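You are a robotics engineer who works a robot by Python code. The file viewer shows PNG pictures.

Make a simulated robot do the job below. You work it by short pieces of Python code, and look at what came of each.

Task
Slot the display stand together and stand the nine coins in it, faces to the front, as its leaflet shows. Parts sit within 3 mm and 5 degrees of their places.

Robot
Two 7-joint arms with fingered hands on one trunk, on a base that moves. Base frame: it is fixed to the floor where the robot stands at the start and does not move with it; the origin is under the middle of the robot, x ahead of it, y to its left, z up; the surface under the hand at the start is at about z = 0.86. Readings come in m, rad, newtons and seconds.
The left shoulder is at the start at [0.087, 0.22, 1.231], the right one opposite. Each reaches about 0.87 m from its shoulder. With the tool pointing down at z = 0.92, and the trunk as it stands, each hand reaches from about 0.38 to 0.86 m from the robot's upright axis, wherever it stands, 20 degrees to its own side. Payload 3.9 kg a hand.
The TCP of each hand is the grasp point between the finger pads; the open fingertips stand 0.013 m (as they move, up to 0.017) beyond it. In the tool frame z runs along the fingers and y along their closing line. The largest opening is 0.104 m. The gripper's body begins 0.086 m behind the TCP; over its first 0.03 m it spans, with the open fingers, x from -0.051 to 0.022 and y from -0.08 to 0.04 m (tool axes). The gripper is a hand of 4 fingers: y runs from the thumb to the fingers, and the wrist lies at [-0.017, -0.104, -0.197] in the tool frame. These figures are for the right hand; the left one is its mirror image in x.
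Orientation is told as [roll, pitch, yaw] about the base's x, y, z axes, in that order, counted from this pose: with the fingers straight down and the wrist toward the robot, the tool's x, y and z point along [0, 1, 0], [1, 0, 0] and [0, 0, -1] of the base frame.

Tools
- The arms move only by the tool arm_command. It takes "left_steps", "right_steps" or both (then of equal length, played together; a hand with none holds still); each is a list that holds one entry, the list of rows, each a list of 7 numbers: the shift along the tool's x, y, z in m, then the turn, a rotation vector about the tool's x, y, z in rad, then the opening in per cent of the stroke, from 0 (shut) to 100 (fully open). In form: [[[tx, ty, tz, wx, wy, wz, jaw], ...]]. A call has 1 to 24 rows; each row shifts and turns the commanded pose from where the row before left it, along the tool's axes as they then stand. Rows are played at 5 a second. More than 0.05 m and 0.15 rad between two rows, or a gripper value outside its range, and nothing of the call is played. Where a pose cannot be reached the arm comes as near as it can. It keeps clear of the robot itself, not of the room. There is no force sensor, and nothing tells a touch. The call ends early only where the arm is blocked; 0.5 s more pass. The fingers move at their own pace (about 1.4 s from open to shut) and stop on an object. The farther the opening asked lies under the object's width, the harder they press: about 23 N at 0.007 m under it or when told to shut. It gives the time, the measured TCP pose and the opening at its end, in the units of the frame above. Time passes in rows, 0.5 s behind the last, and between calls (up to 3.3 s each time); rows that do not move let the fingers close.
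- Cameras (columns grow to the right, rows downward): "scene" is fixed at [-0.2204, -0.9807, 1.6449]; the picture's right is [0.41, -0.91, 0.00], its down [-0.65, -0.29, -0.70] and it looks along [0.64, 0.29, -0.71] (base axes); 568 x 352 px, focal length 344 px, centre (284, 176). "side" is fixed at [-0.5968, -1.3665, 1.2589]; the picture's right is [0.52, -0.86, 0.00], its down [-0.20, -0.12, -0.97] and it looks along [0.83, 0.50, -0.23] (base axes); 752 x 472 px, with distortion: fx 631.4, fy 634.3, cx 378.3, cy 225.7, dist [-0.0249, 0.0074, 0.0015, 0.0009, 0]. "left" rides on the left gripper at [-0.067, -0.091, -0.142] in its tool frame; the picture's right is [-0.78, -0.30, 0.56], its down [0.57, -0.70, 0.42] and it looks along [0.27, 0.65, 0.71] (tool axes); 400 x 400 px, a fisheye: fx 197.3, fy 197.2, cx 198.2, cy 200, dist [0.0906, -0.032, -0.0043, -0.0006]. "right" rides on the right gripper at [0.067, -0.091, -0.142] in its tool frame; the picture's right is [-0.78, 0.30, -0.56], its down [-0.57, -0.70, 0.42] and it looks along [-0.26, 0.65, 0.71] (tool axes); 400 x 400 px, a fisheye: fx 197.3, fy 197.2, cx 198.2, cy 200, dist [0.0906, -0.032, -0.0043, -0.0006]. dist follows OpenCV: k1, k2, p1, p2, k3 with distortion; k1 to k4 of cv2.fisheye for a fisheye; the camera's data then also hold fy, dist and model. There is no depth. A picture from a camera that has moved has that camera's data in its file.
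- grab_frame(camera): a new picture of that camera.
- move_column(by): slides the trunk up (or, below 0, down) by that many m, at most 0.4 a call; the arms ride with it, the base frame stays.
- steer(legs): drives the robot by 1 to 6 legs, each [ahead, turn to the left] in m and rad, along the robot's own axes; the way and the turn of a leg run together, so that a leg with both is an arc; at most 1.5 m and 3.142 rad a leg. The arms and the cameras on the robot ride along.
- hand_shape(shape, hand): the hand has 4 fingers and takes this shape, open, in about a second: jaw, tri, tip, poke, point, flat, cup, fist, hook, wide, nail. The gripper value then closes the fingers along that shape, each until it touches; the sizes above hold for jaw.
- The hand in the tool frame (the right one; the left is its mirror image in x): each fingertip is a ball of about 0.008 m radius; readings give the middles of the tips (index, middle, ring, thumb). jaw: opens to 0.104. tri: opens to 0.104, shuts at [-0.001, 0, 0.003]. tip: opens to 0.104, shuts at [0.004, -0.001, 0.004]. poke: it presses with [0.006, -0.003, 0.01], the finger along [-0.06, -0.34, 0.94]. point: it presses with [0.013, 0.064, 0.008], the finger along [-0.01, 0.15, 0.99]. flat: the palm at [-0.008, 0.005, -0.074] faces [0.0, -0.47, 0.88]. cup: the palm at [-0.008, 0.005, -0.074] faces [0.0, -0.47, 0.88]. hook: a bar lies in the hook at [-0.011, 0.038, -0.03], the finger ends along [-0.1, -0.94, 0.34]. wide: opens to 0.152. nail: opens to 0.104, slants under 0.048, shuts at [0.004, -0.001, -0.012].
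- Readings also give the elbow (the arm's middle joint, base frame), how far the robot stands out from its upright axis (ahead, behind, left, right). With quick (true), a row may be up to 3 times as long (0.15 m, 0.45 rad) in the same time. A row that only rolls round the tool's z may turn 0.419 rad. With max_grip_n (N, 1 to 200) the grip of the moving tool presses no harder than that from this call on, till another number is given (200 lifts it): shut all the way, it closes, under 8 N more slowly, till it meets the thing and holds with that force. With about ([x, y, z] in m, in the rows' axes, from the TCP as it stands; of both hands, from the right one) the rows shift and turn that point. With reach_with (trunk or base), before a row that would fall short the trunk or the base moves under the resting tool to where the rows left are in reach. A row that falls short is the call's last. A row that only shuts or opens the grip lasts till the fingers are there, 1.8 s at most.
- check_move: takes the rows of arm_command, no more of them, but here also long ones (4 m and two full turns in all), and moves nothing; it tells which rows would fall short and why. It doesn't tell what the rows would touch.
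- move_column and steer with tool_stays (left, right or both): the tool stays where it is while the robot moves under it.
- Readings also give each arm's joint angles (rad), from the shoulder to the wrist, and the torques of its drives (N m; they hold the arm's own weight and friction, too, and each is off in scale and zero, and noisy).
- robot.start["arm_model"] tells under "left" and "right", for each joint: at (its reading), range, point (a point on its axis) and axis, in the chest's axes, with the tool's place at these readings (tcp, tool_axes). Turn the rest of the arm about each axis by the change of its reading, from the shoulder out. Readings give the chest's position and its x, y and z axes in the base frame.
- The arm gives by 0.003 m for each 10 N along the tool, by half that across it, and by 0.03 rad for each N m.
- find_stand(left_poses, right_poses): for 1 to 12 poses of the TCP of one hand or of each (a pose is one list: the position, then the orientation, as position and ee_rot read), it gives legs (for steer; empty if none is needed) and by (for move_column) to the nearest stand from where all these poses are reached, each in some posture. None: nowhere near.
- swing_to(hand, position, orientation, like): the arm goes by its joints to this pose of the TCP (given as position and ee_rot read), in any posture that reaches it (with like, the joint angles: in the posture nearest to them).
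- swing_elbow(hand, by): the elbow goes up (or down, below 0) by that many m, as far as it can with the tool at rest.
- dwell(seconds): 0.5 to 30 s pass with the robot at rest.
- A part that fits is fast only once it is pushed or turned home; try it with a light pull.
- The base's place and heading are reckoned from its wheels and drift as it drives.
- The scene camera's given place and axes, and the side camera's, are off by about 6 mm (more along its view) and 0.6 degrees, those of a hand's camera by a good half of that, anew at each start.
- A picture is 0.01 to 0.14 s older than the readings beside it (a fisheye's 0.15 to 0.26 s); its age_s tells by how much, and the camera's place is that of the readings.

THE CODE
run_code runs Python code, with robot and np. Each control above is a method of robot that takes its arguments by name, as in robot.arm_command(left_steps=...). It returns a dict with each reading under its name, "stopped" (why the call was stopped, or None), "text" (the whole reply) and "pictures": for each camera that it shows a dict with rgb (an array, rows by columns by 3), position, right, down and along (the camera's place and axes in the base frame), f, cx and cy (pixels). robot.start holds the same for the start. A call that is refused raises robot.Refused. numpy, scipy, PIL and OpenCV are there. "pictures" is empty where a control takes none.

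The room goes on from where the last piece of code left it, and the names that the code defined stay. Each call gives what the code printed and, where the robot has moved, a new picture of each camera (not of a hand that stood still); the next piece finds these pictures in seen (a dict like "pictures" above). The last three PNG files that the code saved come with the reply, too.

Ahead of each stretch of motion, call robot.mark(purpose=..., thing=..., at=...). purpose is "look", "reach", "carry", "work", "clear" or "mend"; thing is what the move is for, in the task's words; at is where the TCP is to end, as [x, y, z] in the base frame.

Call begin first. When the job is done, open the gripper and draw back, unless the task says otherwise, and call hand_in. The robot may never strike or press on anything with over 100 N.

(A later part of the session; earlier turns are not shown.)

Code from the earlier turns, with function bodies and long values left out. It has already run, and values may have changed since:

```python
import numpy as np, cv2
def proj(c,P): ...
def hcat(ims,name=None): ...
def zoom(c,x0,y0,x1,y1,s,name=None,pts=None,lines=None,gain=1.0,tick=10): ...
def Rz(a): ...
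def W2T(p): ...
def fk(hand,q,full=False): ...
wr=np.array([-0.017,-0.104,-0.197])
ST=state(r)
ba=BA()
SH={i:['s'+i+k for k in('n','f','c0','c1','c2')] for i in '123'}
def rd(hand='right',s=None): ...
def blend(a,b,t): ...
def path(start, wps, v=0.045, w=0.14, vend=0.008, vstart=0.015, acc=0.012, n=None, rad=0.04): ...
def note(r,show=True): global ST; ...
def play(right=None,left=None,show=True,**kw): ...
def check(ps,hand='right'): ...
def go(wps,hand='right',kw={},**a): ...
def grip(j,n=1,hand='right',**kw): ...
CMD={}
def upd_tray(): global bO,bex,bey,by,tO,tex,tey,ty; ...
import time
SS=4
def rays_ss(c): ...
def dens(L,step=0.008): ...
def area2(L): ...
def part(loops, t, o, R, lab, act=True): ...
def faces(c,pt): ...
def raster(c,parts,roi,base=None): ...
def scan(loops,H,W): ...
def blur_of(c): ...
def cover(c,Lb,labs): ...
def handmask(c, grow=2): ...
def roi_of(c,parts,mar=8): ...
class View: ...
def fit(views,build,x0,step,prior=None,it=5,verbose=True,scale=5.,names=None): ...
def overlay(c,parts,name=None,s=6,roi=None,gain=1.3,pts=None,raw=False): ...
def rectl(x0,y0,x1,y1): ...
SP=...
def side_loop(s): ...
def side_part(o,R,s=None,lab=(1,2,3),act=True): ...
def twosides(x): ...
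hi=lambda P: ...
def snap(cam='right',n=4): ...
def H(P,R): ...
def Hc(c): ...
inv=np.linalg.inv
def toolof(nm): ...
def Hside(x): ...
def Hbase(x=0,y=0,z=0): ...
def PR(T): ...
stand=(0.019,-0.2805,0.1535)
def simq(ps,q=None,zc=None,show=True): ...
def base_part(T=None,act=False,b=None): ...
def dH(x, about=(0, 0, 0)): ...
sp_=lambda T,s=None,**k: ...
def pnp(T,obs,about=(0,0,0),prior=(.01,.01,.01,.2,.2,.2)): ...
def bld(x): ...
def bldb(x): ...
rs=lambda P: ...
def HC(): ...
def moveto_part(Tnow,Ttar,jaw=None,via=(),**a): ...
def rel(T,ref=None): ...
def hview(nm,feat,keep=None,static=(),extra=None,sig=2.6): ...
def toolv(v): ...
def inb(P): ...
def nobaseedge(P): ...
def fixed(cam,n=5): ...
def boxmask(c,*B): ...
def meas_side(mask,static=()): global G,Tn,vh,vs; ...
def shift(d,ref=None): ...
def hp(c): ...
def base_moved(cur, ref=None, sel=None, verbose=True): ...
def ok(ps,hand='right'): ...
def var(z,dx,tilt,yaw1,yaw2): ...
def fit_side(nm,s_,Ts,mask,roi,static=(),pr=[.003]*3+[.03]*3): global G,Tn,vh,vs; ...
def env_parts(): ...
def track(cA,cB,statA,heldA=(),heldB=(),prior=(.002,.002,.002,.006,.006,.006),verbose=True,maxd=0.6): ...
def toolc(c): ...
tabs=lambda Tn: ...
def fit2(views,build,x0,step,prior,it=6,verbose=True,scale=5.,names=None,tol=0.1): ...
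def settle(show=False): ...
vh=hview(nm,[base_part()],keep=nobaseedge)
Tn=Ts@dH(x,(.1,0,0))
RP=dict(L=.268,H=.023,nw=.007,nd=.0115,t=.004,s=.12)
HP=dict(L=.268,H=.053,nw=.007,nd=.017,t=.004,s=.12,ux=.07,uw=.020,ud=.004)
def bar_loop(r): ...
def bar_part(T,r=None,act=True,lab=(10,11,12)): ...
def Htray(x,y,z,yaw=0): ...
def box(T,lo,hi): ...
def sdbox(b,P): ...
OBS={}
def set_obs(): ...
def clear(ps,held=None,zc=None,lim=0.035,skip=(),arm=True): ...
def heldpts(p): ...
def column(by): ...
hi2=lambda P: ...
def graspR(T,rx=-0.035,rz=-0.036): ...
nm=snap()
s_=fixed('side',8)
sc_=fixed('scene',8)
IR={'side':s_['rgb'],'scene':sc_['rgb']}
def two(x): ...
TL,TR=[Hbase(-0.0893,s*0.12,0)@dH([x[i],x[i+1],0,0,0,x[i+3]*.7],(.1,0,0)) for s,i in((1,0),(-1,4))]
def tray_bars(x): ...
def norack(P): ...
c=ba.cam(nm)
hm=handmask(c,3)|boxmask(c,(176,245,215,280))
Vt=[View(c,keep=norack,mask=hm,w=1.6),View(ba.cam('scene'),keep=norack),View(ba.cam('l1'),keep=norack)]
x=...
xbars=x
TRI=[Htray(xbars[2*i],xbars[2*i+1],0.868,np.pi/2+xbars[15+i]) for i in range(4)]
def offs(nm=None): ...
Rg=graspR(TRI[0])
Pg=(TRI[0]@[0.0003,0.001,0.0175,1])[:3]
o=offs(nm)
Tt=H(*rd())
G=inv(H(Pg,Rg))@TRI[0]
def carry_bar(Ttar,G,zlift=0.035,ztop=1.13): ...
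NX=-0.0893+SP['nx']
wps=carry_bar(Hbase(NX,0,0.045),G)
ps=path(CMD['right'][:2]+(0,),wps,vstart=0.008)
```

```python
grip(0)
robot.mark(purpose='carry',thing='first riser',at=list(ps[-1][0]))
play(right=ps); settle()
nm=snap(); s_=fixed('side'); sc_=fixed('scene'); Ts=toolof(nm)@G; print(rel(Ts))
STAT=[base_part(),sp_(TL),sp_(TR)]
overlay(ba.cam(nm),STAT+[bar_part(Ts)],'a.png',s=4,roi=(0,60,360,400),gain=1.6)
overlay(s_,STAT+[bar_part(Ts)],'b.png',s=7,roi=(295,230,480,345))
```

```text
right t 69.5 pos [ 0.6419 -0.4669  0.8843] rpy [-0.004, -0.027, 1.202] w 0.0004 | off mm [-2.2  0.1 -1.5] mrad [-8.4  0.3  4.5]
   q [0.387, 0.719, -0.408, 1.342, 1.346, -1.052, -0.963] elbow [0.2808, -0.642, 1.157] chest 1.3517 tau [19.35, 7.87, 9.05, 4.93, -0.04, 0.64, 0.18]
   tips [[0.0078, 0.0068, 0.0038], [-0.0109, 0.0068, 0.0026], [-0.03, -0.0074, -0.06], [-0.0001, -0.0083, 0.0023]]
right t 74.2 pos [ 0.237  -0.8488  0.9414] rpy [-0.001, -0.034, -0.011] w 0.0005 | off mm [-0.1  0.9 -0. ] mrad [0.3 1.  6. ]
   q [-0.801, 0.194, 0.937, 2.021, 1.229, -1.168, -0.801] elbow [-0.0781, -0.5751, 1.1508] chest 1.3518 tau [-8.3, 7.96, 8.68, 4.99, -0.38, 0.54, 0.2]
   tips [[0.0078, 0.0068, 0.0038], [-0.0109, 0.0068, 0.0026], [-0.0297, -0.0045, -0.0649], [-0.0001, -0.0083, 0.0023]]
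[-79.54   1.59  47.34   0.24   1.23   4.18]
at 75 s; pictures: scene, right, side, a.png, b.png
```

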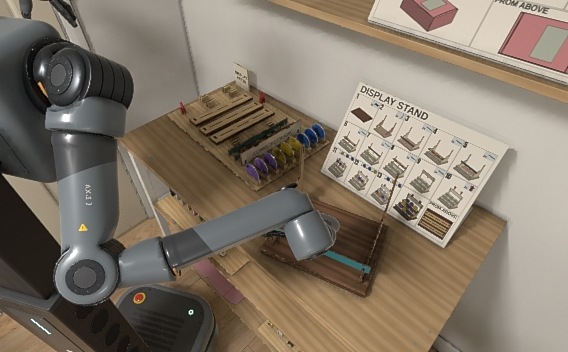

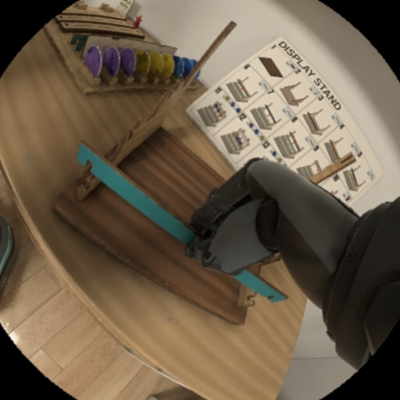

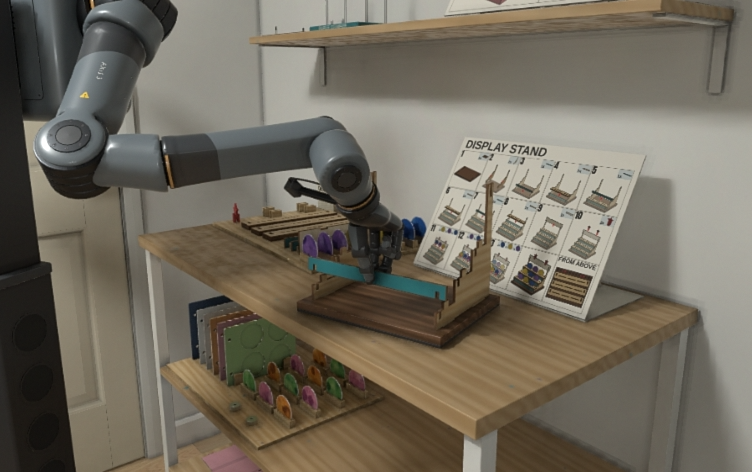

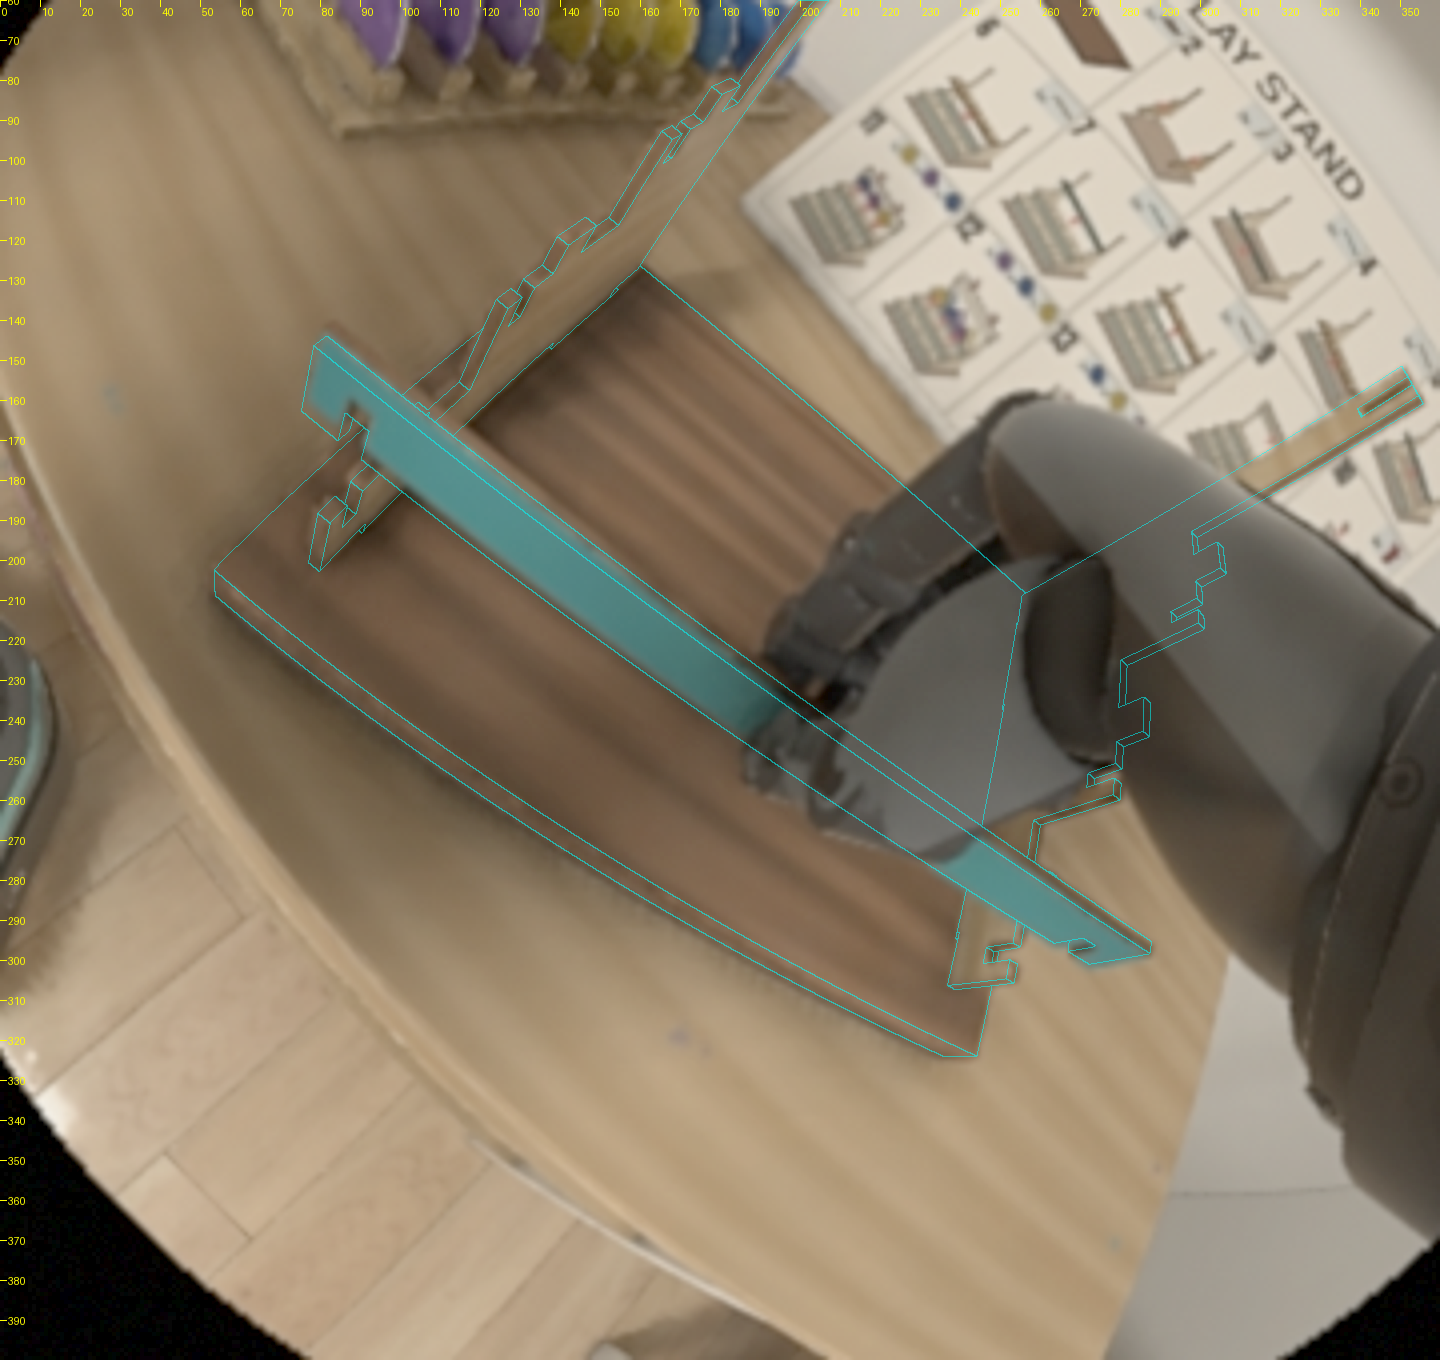

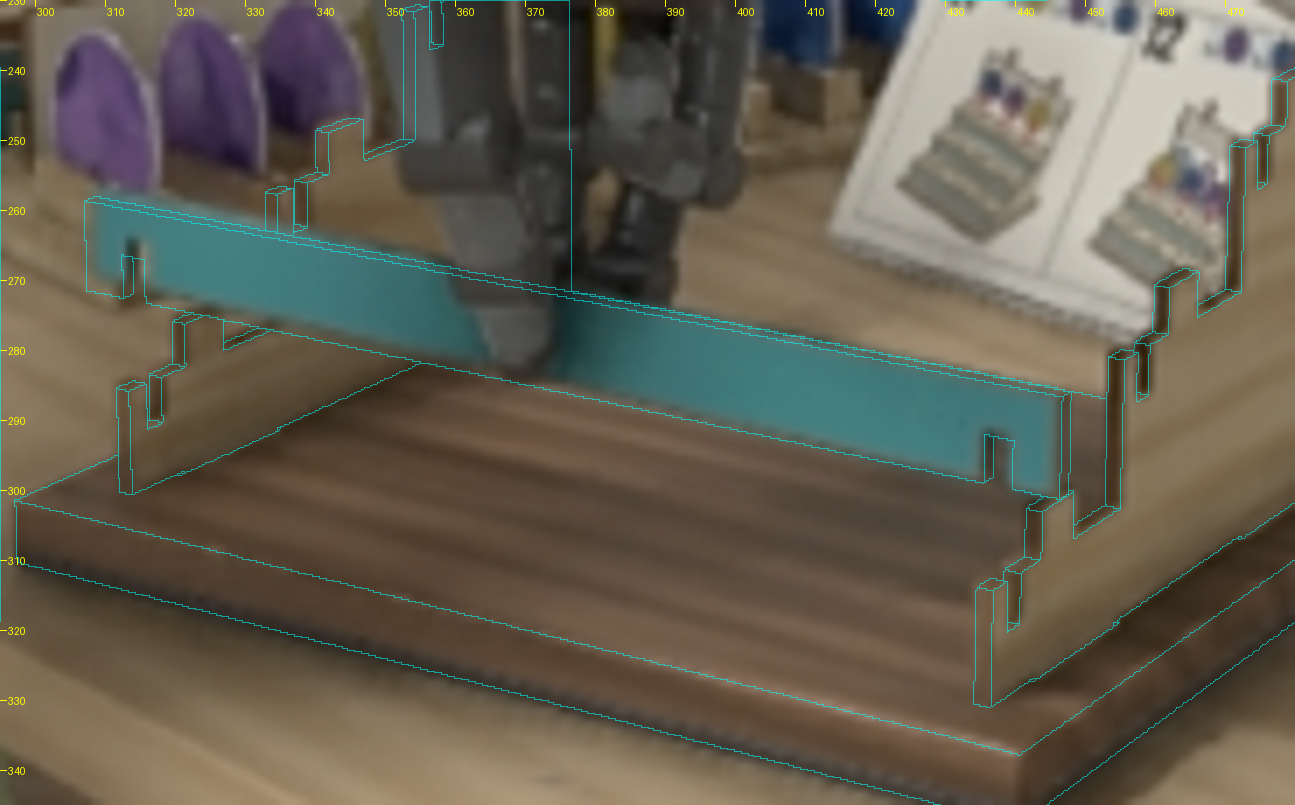

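```python
lib11=r'''
def robotmask(c,grow=0.004):
    P,R=rd(); tips=np.array(ST['right_fingertips']); S_=[]
    def cap(a,b,r0,r1):
        for t in np.linspace(0,1,8): S_.append(np.r_[a+(b-a)*t,r0+(r1-r0)*t])
    W=lambda p:P+R@np.array(p,float)
    for i,x in enumerate([.011,-.011,-.034]):
        pip=W([x,tips[i][1]*.6+.032,-.035]); cap(W(tips[i]),pip,.009,.012); cap(pip,W([x,.035,-.08]),.012,.016)
    mcp=W([0,tips[3][1]*.6-.026,-.045]); cap(W(tips[3]),mcp,.010,.016); cap(mcp,W([-.005,-.02,-.085]),.016,.024)
    cap(W([-.012,.015,-.09]),W([-.017,-.06,-.14]),.038,.042); cap(W([-.017,-.06,-.14]),W(wr),.045,.07); cap(W([.072,-.098,-.152]),W([0,-.09,-.17]),.024,.012)
    zc=ST['chest position'][2]; pts=fk('right',np.array(ST['right_joint angles']),True)[2]@Rz(stand[2]).T+[stand[0],stand[1],zc]
    cap(pts[1],pts[3],.07,.075); cap(pts[3],pts[4],.075,.06); cap(pts[4],pts[5],.06,.065)
    m=np.zeros(c['rgb'].shape[:2],np.uint8)
    for s in S_:
        z=(s[:3]-c['position'])@c['along']
        if z>0.1: u,v=proj(c,s[:3]); cv2.circle(m,(int(u),int(v)),int(np.ceil((s[3]+grow)*c['f']/np.sqrt(z*z)*1.05)),1,-1)
    return m>0
THUMB=(181,236,215,274)
def handmask2(c):
    return handmask(c,3)|boxmask(c,THUMB)
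def measure(model,T0,about=(0,0,0),prior=(.004,)*3+(.04,)*3,extra=(),usefixed=('side','scene'),feat=None,nm=None,it=7,keep=None,hw=1.0,cam=None):
    # pose of the held part against the stand; extra: (start, sigma) of shape parameters handed to model
    global vh,vf,Tn,G,nm_
    nm_=nm=nm or snap(); Ts=T0 if T0 is not None else toolof(nm)@G
    vh=hview(nm,STAT if feat is None else feat,keep=keep,static=() if feat is None else [p for p in STAT if not any(p is q for q in feat)]); vh.mask=handmask2(vh.c); vh.w=hw
    if cam is not None: vh.c=cam; vh.cs=None; vh.static=STAT; vh.feat=[]
    vf=[]
    for k in usefixed:
        c=fixed(k); vf.append(View(c,STAT,mask=robotmask(c),w=1 if k=='side' else 0.6))
    x,sd=fit2([vh]+vf,lambda x:model(Ts@dH(x,about),*x[6:]),np.r_[np.zeros(6),[e[0] for e in extra]],[.0004]*3+[.003]*3+[.0005]*len(extra),list(prior)+[e[1] for e in extra],it=it)
    Tn=Ts@dH(x,about); G=inv(toolv(vh))@Tn; print('pose',rel(Tn)); return x
def show(model,roi,s=5,roi2=None,s2=7):
    hcat([overlay(vh.c,STAT+model(Tn),s=s,roi=r,gain=1.6) for r in (roi if isinstance(roi,list) else [roi])],'a.png')
    if roi2: overlay(vf[0].c,STAT+model(Tn),'b.png',s=s2,roi=roi2)
def ends(T,ys=(.12,-.12),x=0,z=0): return np.round(inb(np.array([(T@[x,y,z,1])[:3] for y in ys]))*1e3,1).tolist()
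'''
open('lib11.py','w').write(lib11); exec(lib11)
t0=time.time()
riser=lambda T,*a:[bar_part(T,dict(RP,**dict(zip(['nw','nd','s','H'],a))))]
x=measure(riser,toolof(nm)@G@dH([0.0,0,0.001,0.012,0,-0.005]),about=(0,0,.012),prior=(.004,)*3+(.04,.08,.04),extra=[(.007,.001),(.0115,.002),(.12,.0005),(.023,.001)],nm=nm)
print(ends(Tn),time.time()-t0)
RP.update(nw=x[6],nd=x[7],H=x[9])
show(riser,[(60,125,140,215),(220,255,300,325)],9,(295,230,480,345))
```

```text
it 7 rms [2.9, 3.7, 3.0] -0.83(0.13) -0.19(0.13) 1.71(0.12) 1.10(1.01) 97.67(8.21) -1.71(1.10) 6.18(0.29) 10.93(0.24) 120.05(0.15) 21.72(0.19)
   cam [-0.5  0.5  0.4 -3.1 -2.2 -3. ]
pose [-81.54   1.39  50.11  13.37  98.94  -1.93]
[[-81.2, 121.4, 51.7], [-81.9, -118.6, 48.5]] 133.87117981910706
at 75 s; pictures: a.png, b.png
```

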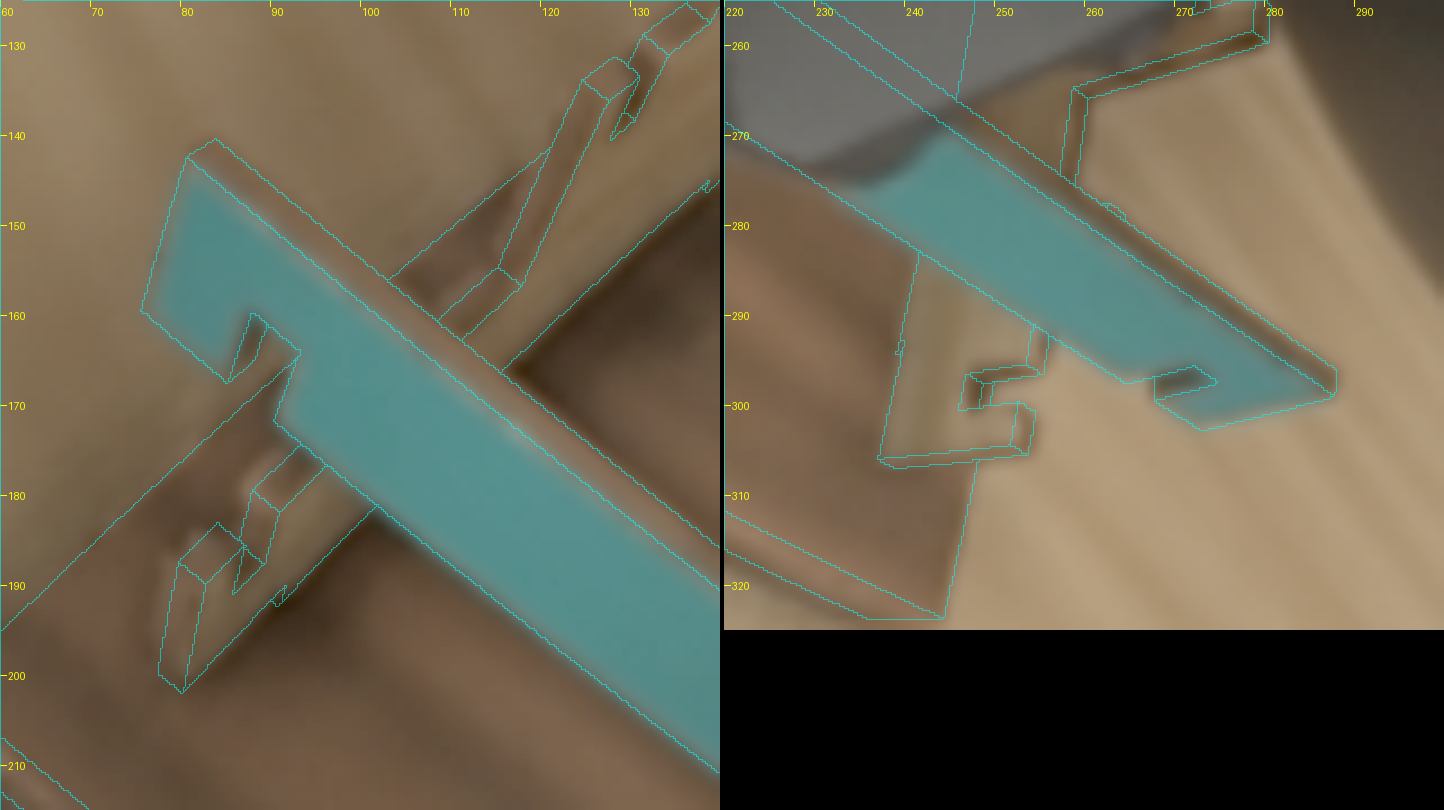

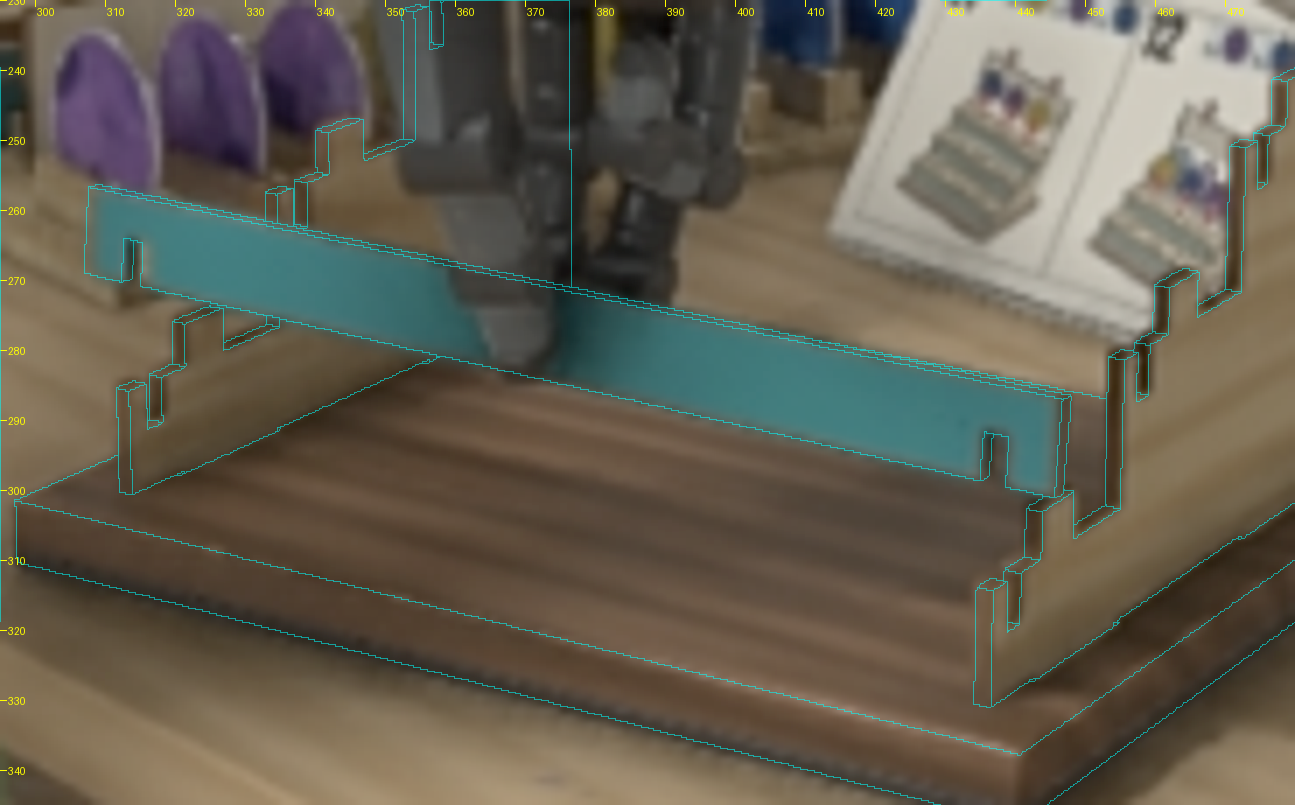

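```python
lib12=r'''
def locate(nm,held=(),feat=None,it=5,keep=None):
    # the hand camera's pose on the parts of the stand that are already there
    feat=STAT if feat is None else feat
    v=hview(nm,feat,keep=keep,static=[p for p in STAT if not any(p is q for q in feat)]); m=handmask2(v.c)
    if len(held):
        A=raster(v.c,[dict(p,act=True) for p in held],(0,0,400,400))[2][SS//2::SS,SS//2::SS]; m=m|(cv2.dilate(A,np.ones((9,9),np.uint8))>0)
    v.mask=m; v.cs=[.001]*3+[.003]*3
    fit2([v],lambda x:[],np.zeros(0),np.zeros(0),np.zeros(0),it=it); return v.c
def measure(model,T0=None,about=(0,0,0),prior=(.003,)*3+(.03,)*3,extra=(),usefixed=('side','scene'),nm=None,it=6,cam=None,hw=1.0,feat=None):
    global vh,vf,Tn,G,nm_
    nm_=nm=nm or snap(); ex0=[e[0] for e in extra]
    c=cam or locate(nm,model(toolof(nm)@G,*ex0),feat=feat); Ts=toolc(c)@G
    if T0 is not None: Ts=Ts@T0
    print('pred',rel(Ts))
    vh=View(c,STAT,mask=handmask2(c),w=hw); vf=[]
    for k in usefixed:
        f=fixed(k); vf.append(View(f,STAT,mask=robotmask(f),w=1 if k=='side' else 0.6))
    x,sd=fit2([vh]+vf,lambda x:model(Ts@dH(x,about),*x[6:]),np.r_[np.zeros(6),ex0],[.0004]*3+[.003]*3+[.0005]*len(extra),list(prior)+[e[1] for e in extra],it=it)
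    Tn=Ts@dH(x,about); G=inv(toolc(c))@Tn; print('pose',rel(Tn)); return x
def toolv(v): return toolc(v.c)
'''
open('lib12.py','w').write(lib12); exec(lib12)
RP.update(H=.022,nd=.011,nw=.0062)
def barT(x,y,z,pitch=0,h=0.011): return Hbase(x,y,z)@dH([0,0,0,0,pitch,0],(0,0,h))
ps=moveto_part(Tn,barT(NX,-0.0001,0.0305,0.035),v=0.012,w=0.04,vstart=0.006,vend=0.003); print(len(ps))
play(right=ps); settle()
t0=time.time()
x=measure(riser,about=(0,0,.011),prior=(.003,)*3+(.03,.06,.03)); print(ends(Tn,z=.011),time.time()-t0)
show(riser,[(60,125,140,215),(220,255,300,325)],9,(295,230,480,345))
```

```text
3
right t 75.7 pos [ 0.2374 -0.8502  0.9222] rpy [-0.019, -0.097, -0.014] w 0.0005 | off mm [-0.3  0.8  0.2] mrad [-1.9  1.4 -0.4]
   q [-0.78, 0.154, 0.937, 1.97, 1.265, -1.105, -0.906] elbow [-0.0721, -0.5671, 1.1444] chest 1.3518 tau [-8.24, 7.37, 8.23, 5.17, -0.3, 0.57, 0.19]
   tips [[0.0078, 0.0068, 0.0038], [-0.0109, 0.0068, 0.0026], [-0.0297, -0.0045, -0.0649], [-0.0001, -0.0083, 0.0023]]
it 4 rms [3.0] 
   cam [-0.2  1.   1.   0.3 -1.6 -1.9]
pred [-79.36   0.05  29.32  -0.12  32.91  -2.85]
it 3 rms [2.5, 3.3, 2.6] -0.18(0.08) 0.14(0.11) 0.19(0.09) 0.16(0.99) -19.40(3.75) -0.05(0.85)
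pose [-79.32   0.19  29.51   0.    13.52  -2.9 ]
[[-78.8, 120.2, 40.5], [-79.5, -119.8, 40.5]] 46.23323678970337
at 76 s; pictures: scene, right, side, a.png, b.png
```

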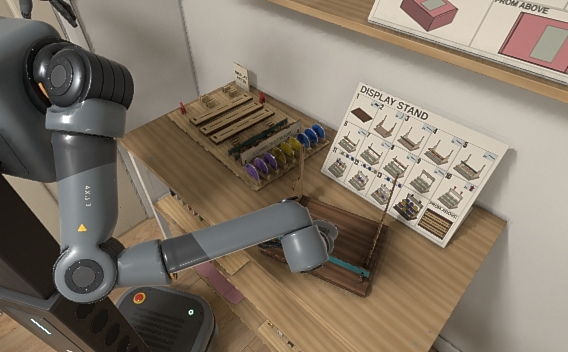

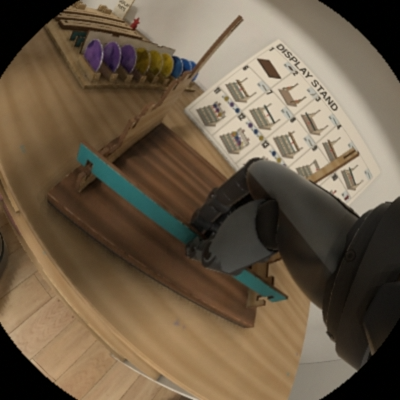

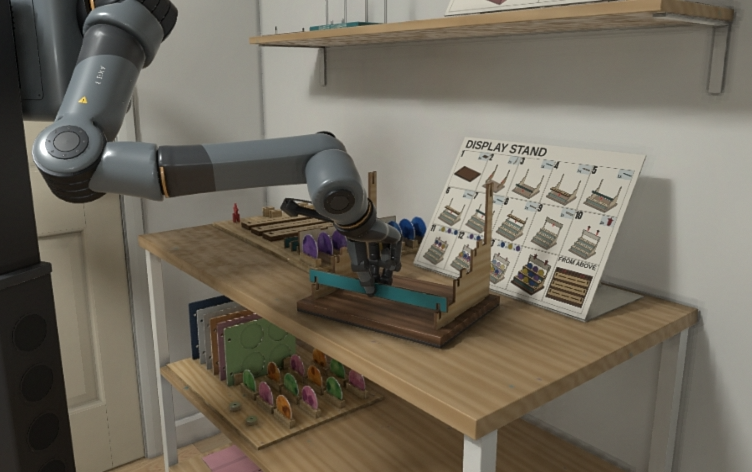

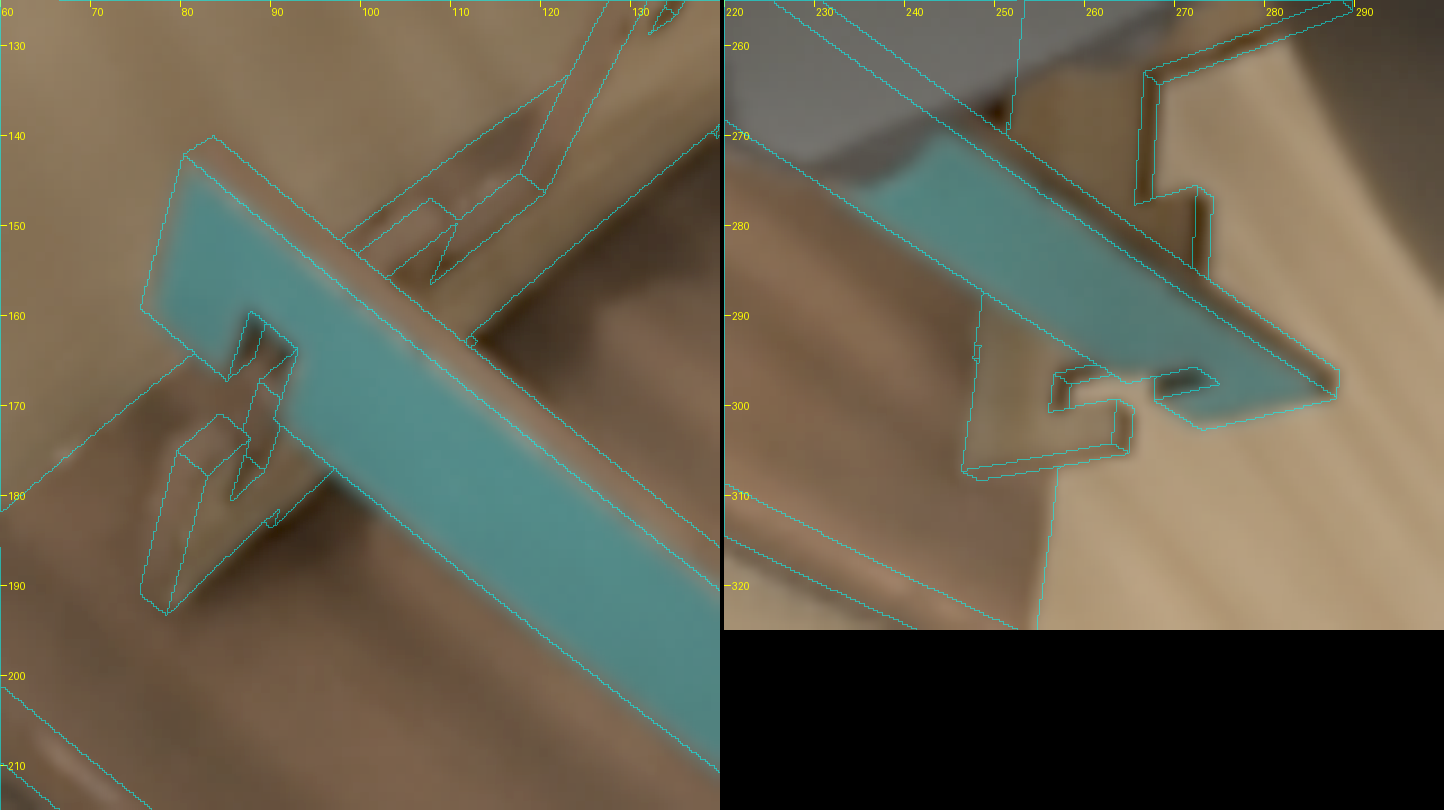

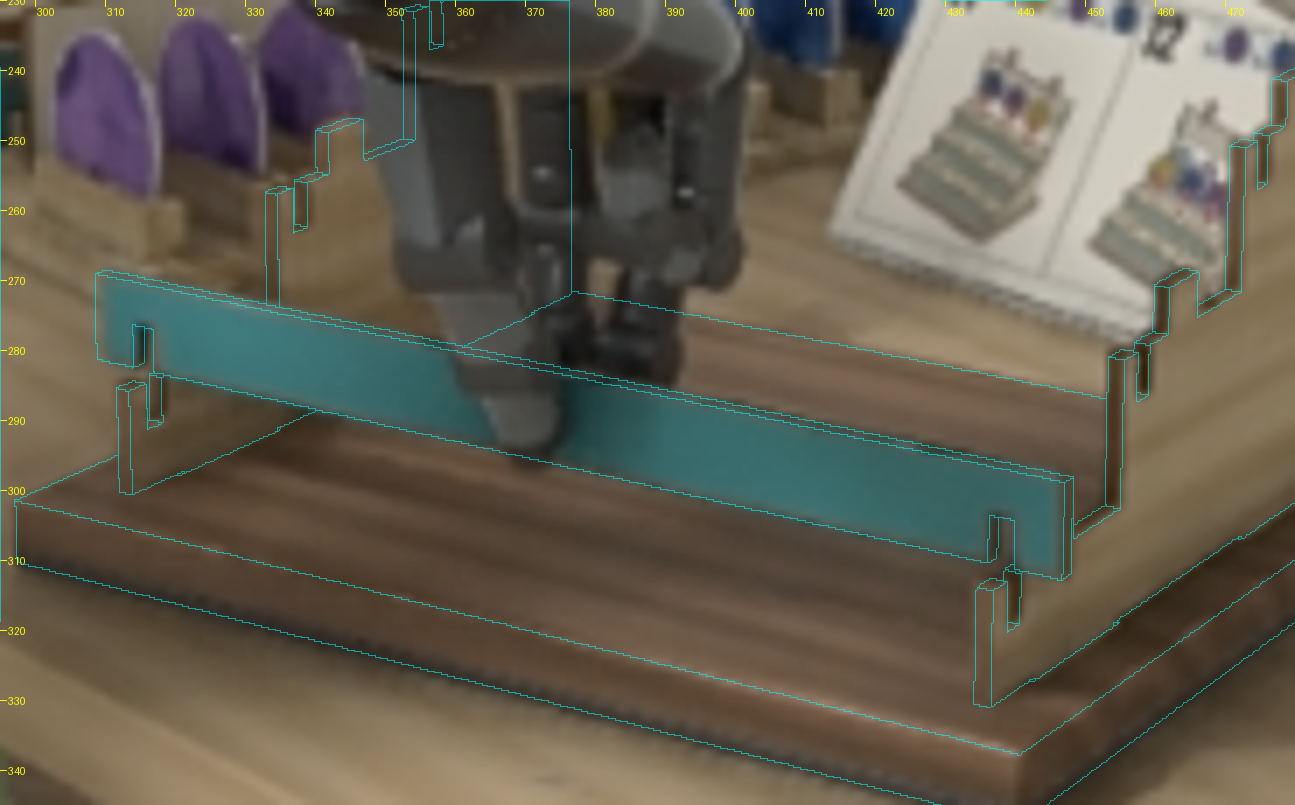

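```python
ps=moveto_part(Tn,barT(NX,-0.0001,0.0175,0.0135),n=3,vstart=0.004,vend=0.003,v=0.006)
robot.mark(purpose='carry',thing='first riser',at=list(shift([0,0,-25])))
play(right=ps); settle()
x=measure(riser,about=(0,0,.011),prior=(.003,)*3+(.03,.06,.03),usefixed=('side',)); print(ends(Tn,z=.011),ends(Tn))
show(riser,[(60,125,140,215),(220,255,300,325)],9)
```

```text
right t 77.1 pos [ 0.2374 -0.8508  0.9108] rpy [-0.019, -0.096, -0.014] w 0.0005 | off mm [0.1 0.5 0.9] mrad [-2.   2.4 -3.3]
   q [-0.77, 0.152, 0.925, 1.941, 1.262, -1.089, -0.929] elbow [-0.0703, -0.5617, 1.1415] chest 1.3518 tau [-7.17, 7.46, 8.49, 5.06, -0.29, 0.55, 0.14]
   tips [[0.0078, 0.0068, 0.0038], [-0.0109, 0.0068, 0.0026], [-0.0297, -0.0045, -0.0649], [-0.0001, -0.0083, 0.0023]]
it 4 rms [3.0] 
   cam [-0.2 -0.5  1.6 -2.  -3.  -2.7]
pred [-79.63   0.07  17.98  -0.44  14.32  -3.96]
it 2 rms [2.6, 3.2] -0.07(0.09) 0.03(0.12) 0.02(0.09) 0.03(1.03) 3.69(3.88) -0.09(0.89)
pose [-79.74   0.09  17.99  -0.4   18.    -4.06]
[[-79.1, 120.1, 28.9], [-80.0, -119.9, 29.0]] [[-79.3, 120.1, 17.9], [-80.2, -119.9, 18.0]]
at 78 s; pictures: scene, right, side, a.png
```

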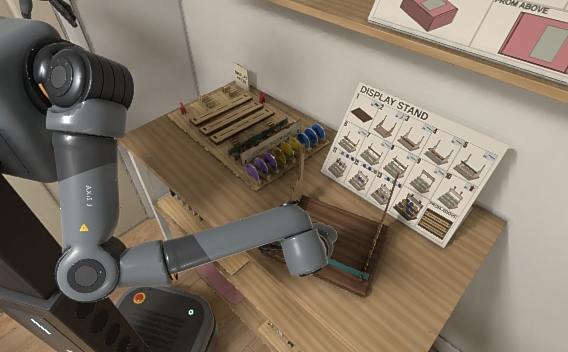

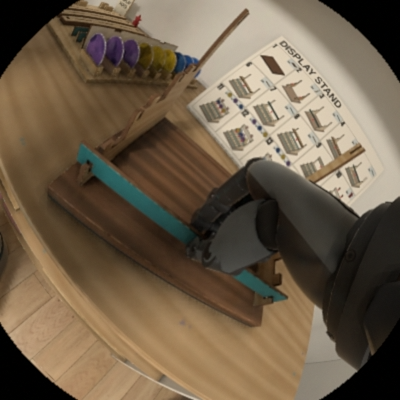

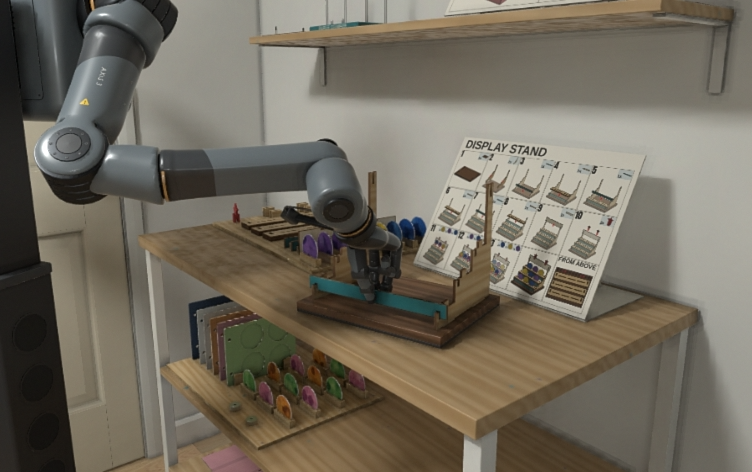

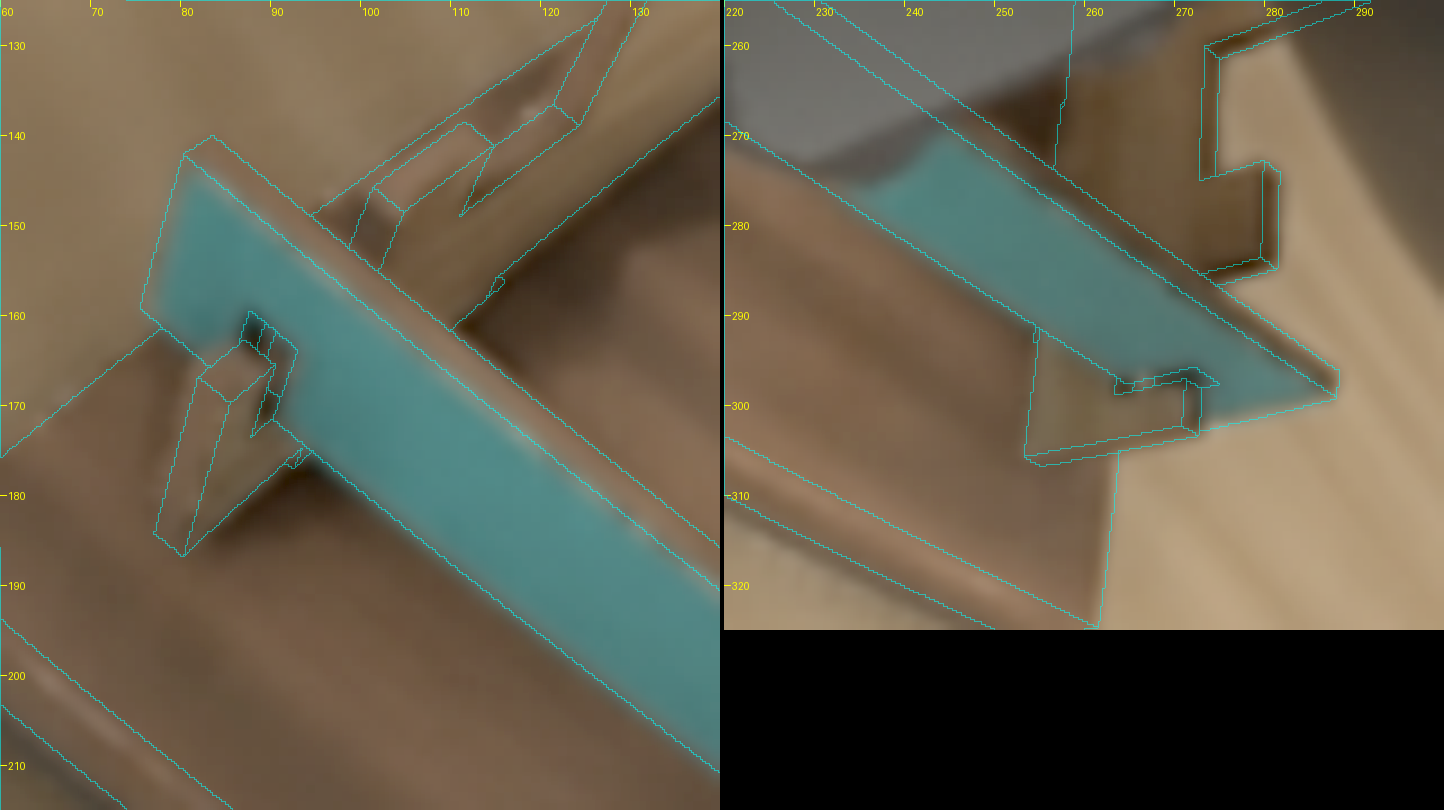

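```python
Rc=CMD['right'][1]
play(right=[(shift([0,0,-z]),Rc,0) for z in(3,7,11,14,15)]); settle()
x=measure(riser,about=(0,0,.011),prior=(.003,)*3+(.03,.06,.03),usefixed=('side',)); print(ends(Tn,z=.011),ends(Tn))
show(riser,[(60,125,140,215),(220,255,300,325)],9)
```

```text
right t 78.8 pos [ 0.2361 -0.8501  0.898 ] rpy [-0.021, -0.097, -0.014] w 0.0006 | off mm [-1.2  1.2  3.1] mrad [-4.   1.4 -3.5]
   q [-0.756, 0.15, 0.915, 1.906, 1.26, -1.073, -0.958] elbow [-0.068, -0.5653, 1.1445] chest 1.3527 tau [-6.69, 7.36, 6.54, 3.95, -0.31, 0.31, 0.12]
   tips [[0.0078, 0.0068, 0.0038], [-0.0109, 0.0068, 0.0026], [-0.0297, -0.0045, -0.0649], [-0.0001, -0.0083, 0.0023]]
it 5 rms [3.1] 
   cam [-0.4 -0.9  1.3 -0.6  0.1 -1.4]
pred [-80.59  -0.14   5.62  -2.87  16.05  -4.46]
it 4 rms [2.5, 3.0] -0.35(0.10) -0.64(0.15) 0.63(0.11) 2.78(1.20) 0.77(4.13) 4.02(1.06)
pose [-80.94  -0.74   6.26  -0.05  16.82  -0.47]
[[-80.7, 119.3, 17.3], [-80.8, -120.7, 17.3]] [[-80.9, 119.3, 6.3], [-81.0, -120.7, 6.3]]
at 79 s; pictures: scene, right, side, a.png
```

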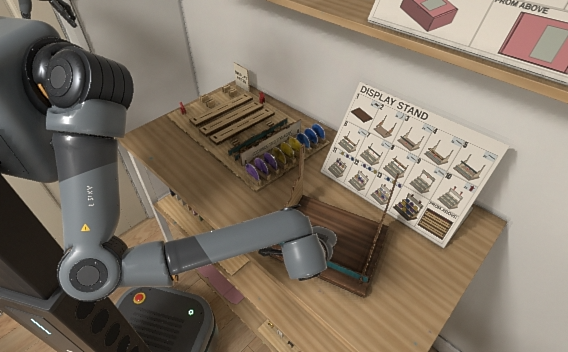

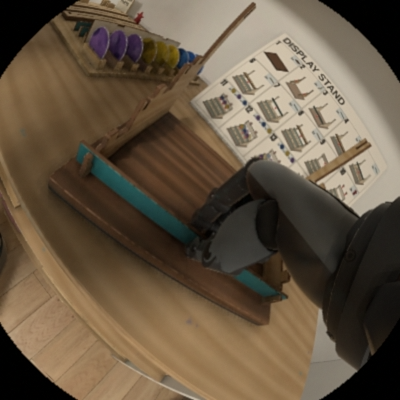

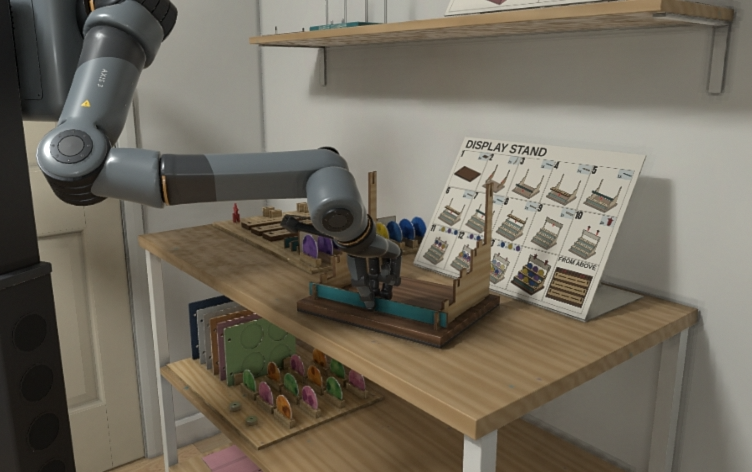

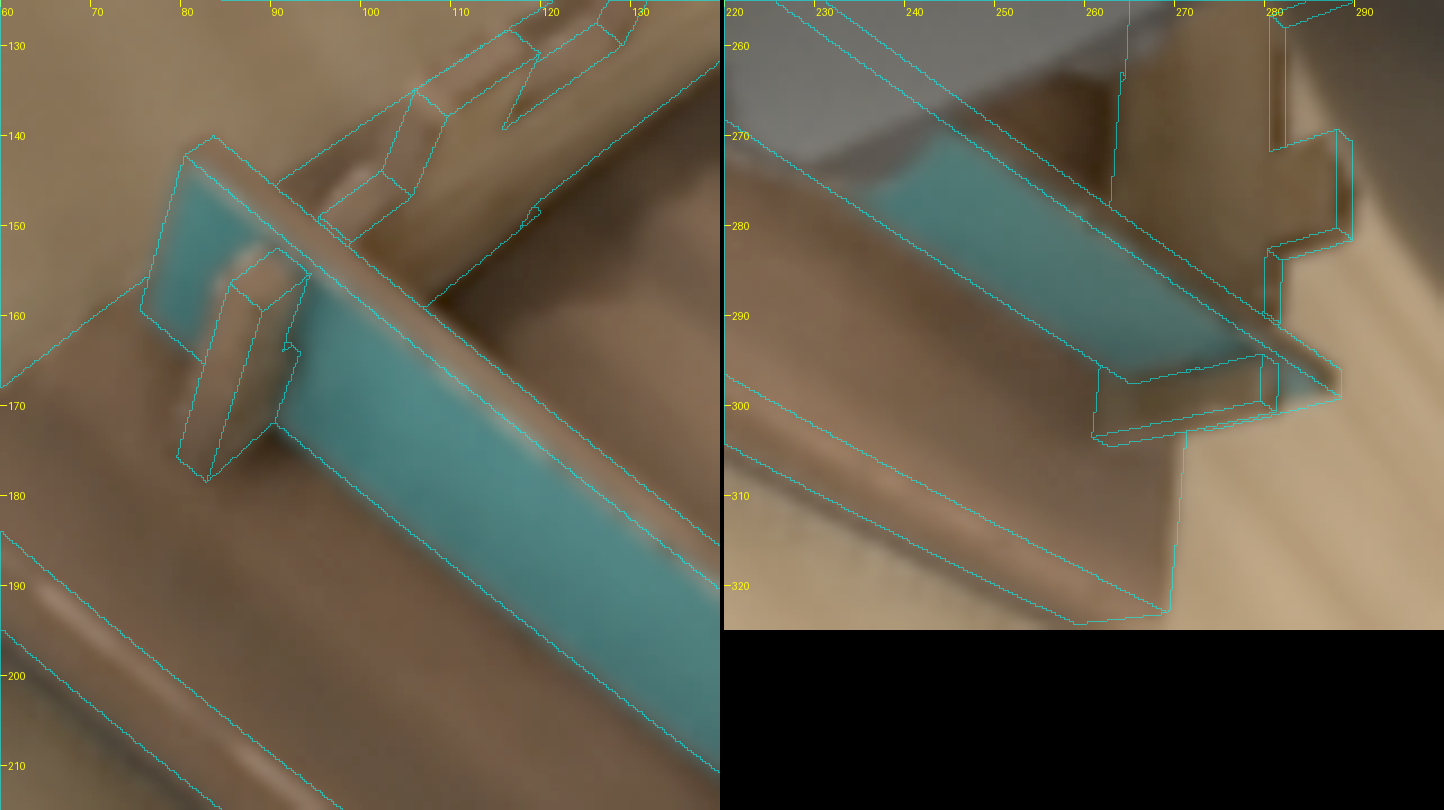

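```python
s_=vf[0].c
hcat([zoom(s_,303,268,333,306,22,gain=1.6),zoom(s_,425,296,458,336,22,gain=1.6)],'a.png')
hcat([zoom(vh.c,70,135,115,185,15,gain=1.6),zoom(vh.c,250,265,295,310,15,gain=1.6)],'b.png')
# panel dimensions again, from the free side picture and the hand pictures at the stand
kk=['h1','h','p','nx','nw','nd','tx','tw','th','H','hd','px','L','hx']
def bothsides(x):
    s=dict(SP); s.update(zip(kk,x[4:])); return [sp_(TL@dH([x[0],x[1],0,0,0,0]),s),sp_(TR@dH([x[2],x[3],0,0,0,0]),s)]
s0=dict(ba.cam('side'),rgb=IR['side'])
x,sd=fit2([View(s0,[base_part()])],bothsides,np.r_[np.zeros(4),[SP[k] for k in kk]],.0006,[.001]*4+[.002]*len(kk),names=list('xyxy')+kk,it=4)
print({k:round(SP[k]*1e3,1) for k in kk})
```

```text
it 4 rms [3.9] x=1.17(0.38) y=0.80(0.29) x=1.25(0.39) y=0.51(0.18) h1=26.47(0.22) h=35.15(0.13) p=60.30(0.16) nx=10.78(0.31) nw=7.30(0.51) nd=11.99(0.41) tx=30.22(0.32) tw=14.65(0.60) th=11.01(0.25) H=199.03(0.33) hd=22.85(0.76) px=173.52(0.31) L=195.24(0.34) hx=183.50(0.61)
{'h1': 26.8, 'h': np.float64(35.1), 'p': np.float64(60.4), 'nx': np.float64(9.7), 'nw': 6.0, 'nd': np.float64(11.8), 'tx': np.float64(29.6), 'tw': np.float64(15.1), 'th': np.float64(11.1), 'H': np.float64(200.3), 'hd': np.float64(22.9), 'px': np.float64(172.2), 'L': np.float64(194.1), 'hx': np.float64(182.9)}
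at 79 s; pictures: a.png, b.png
```

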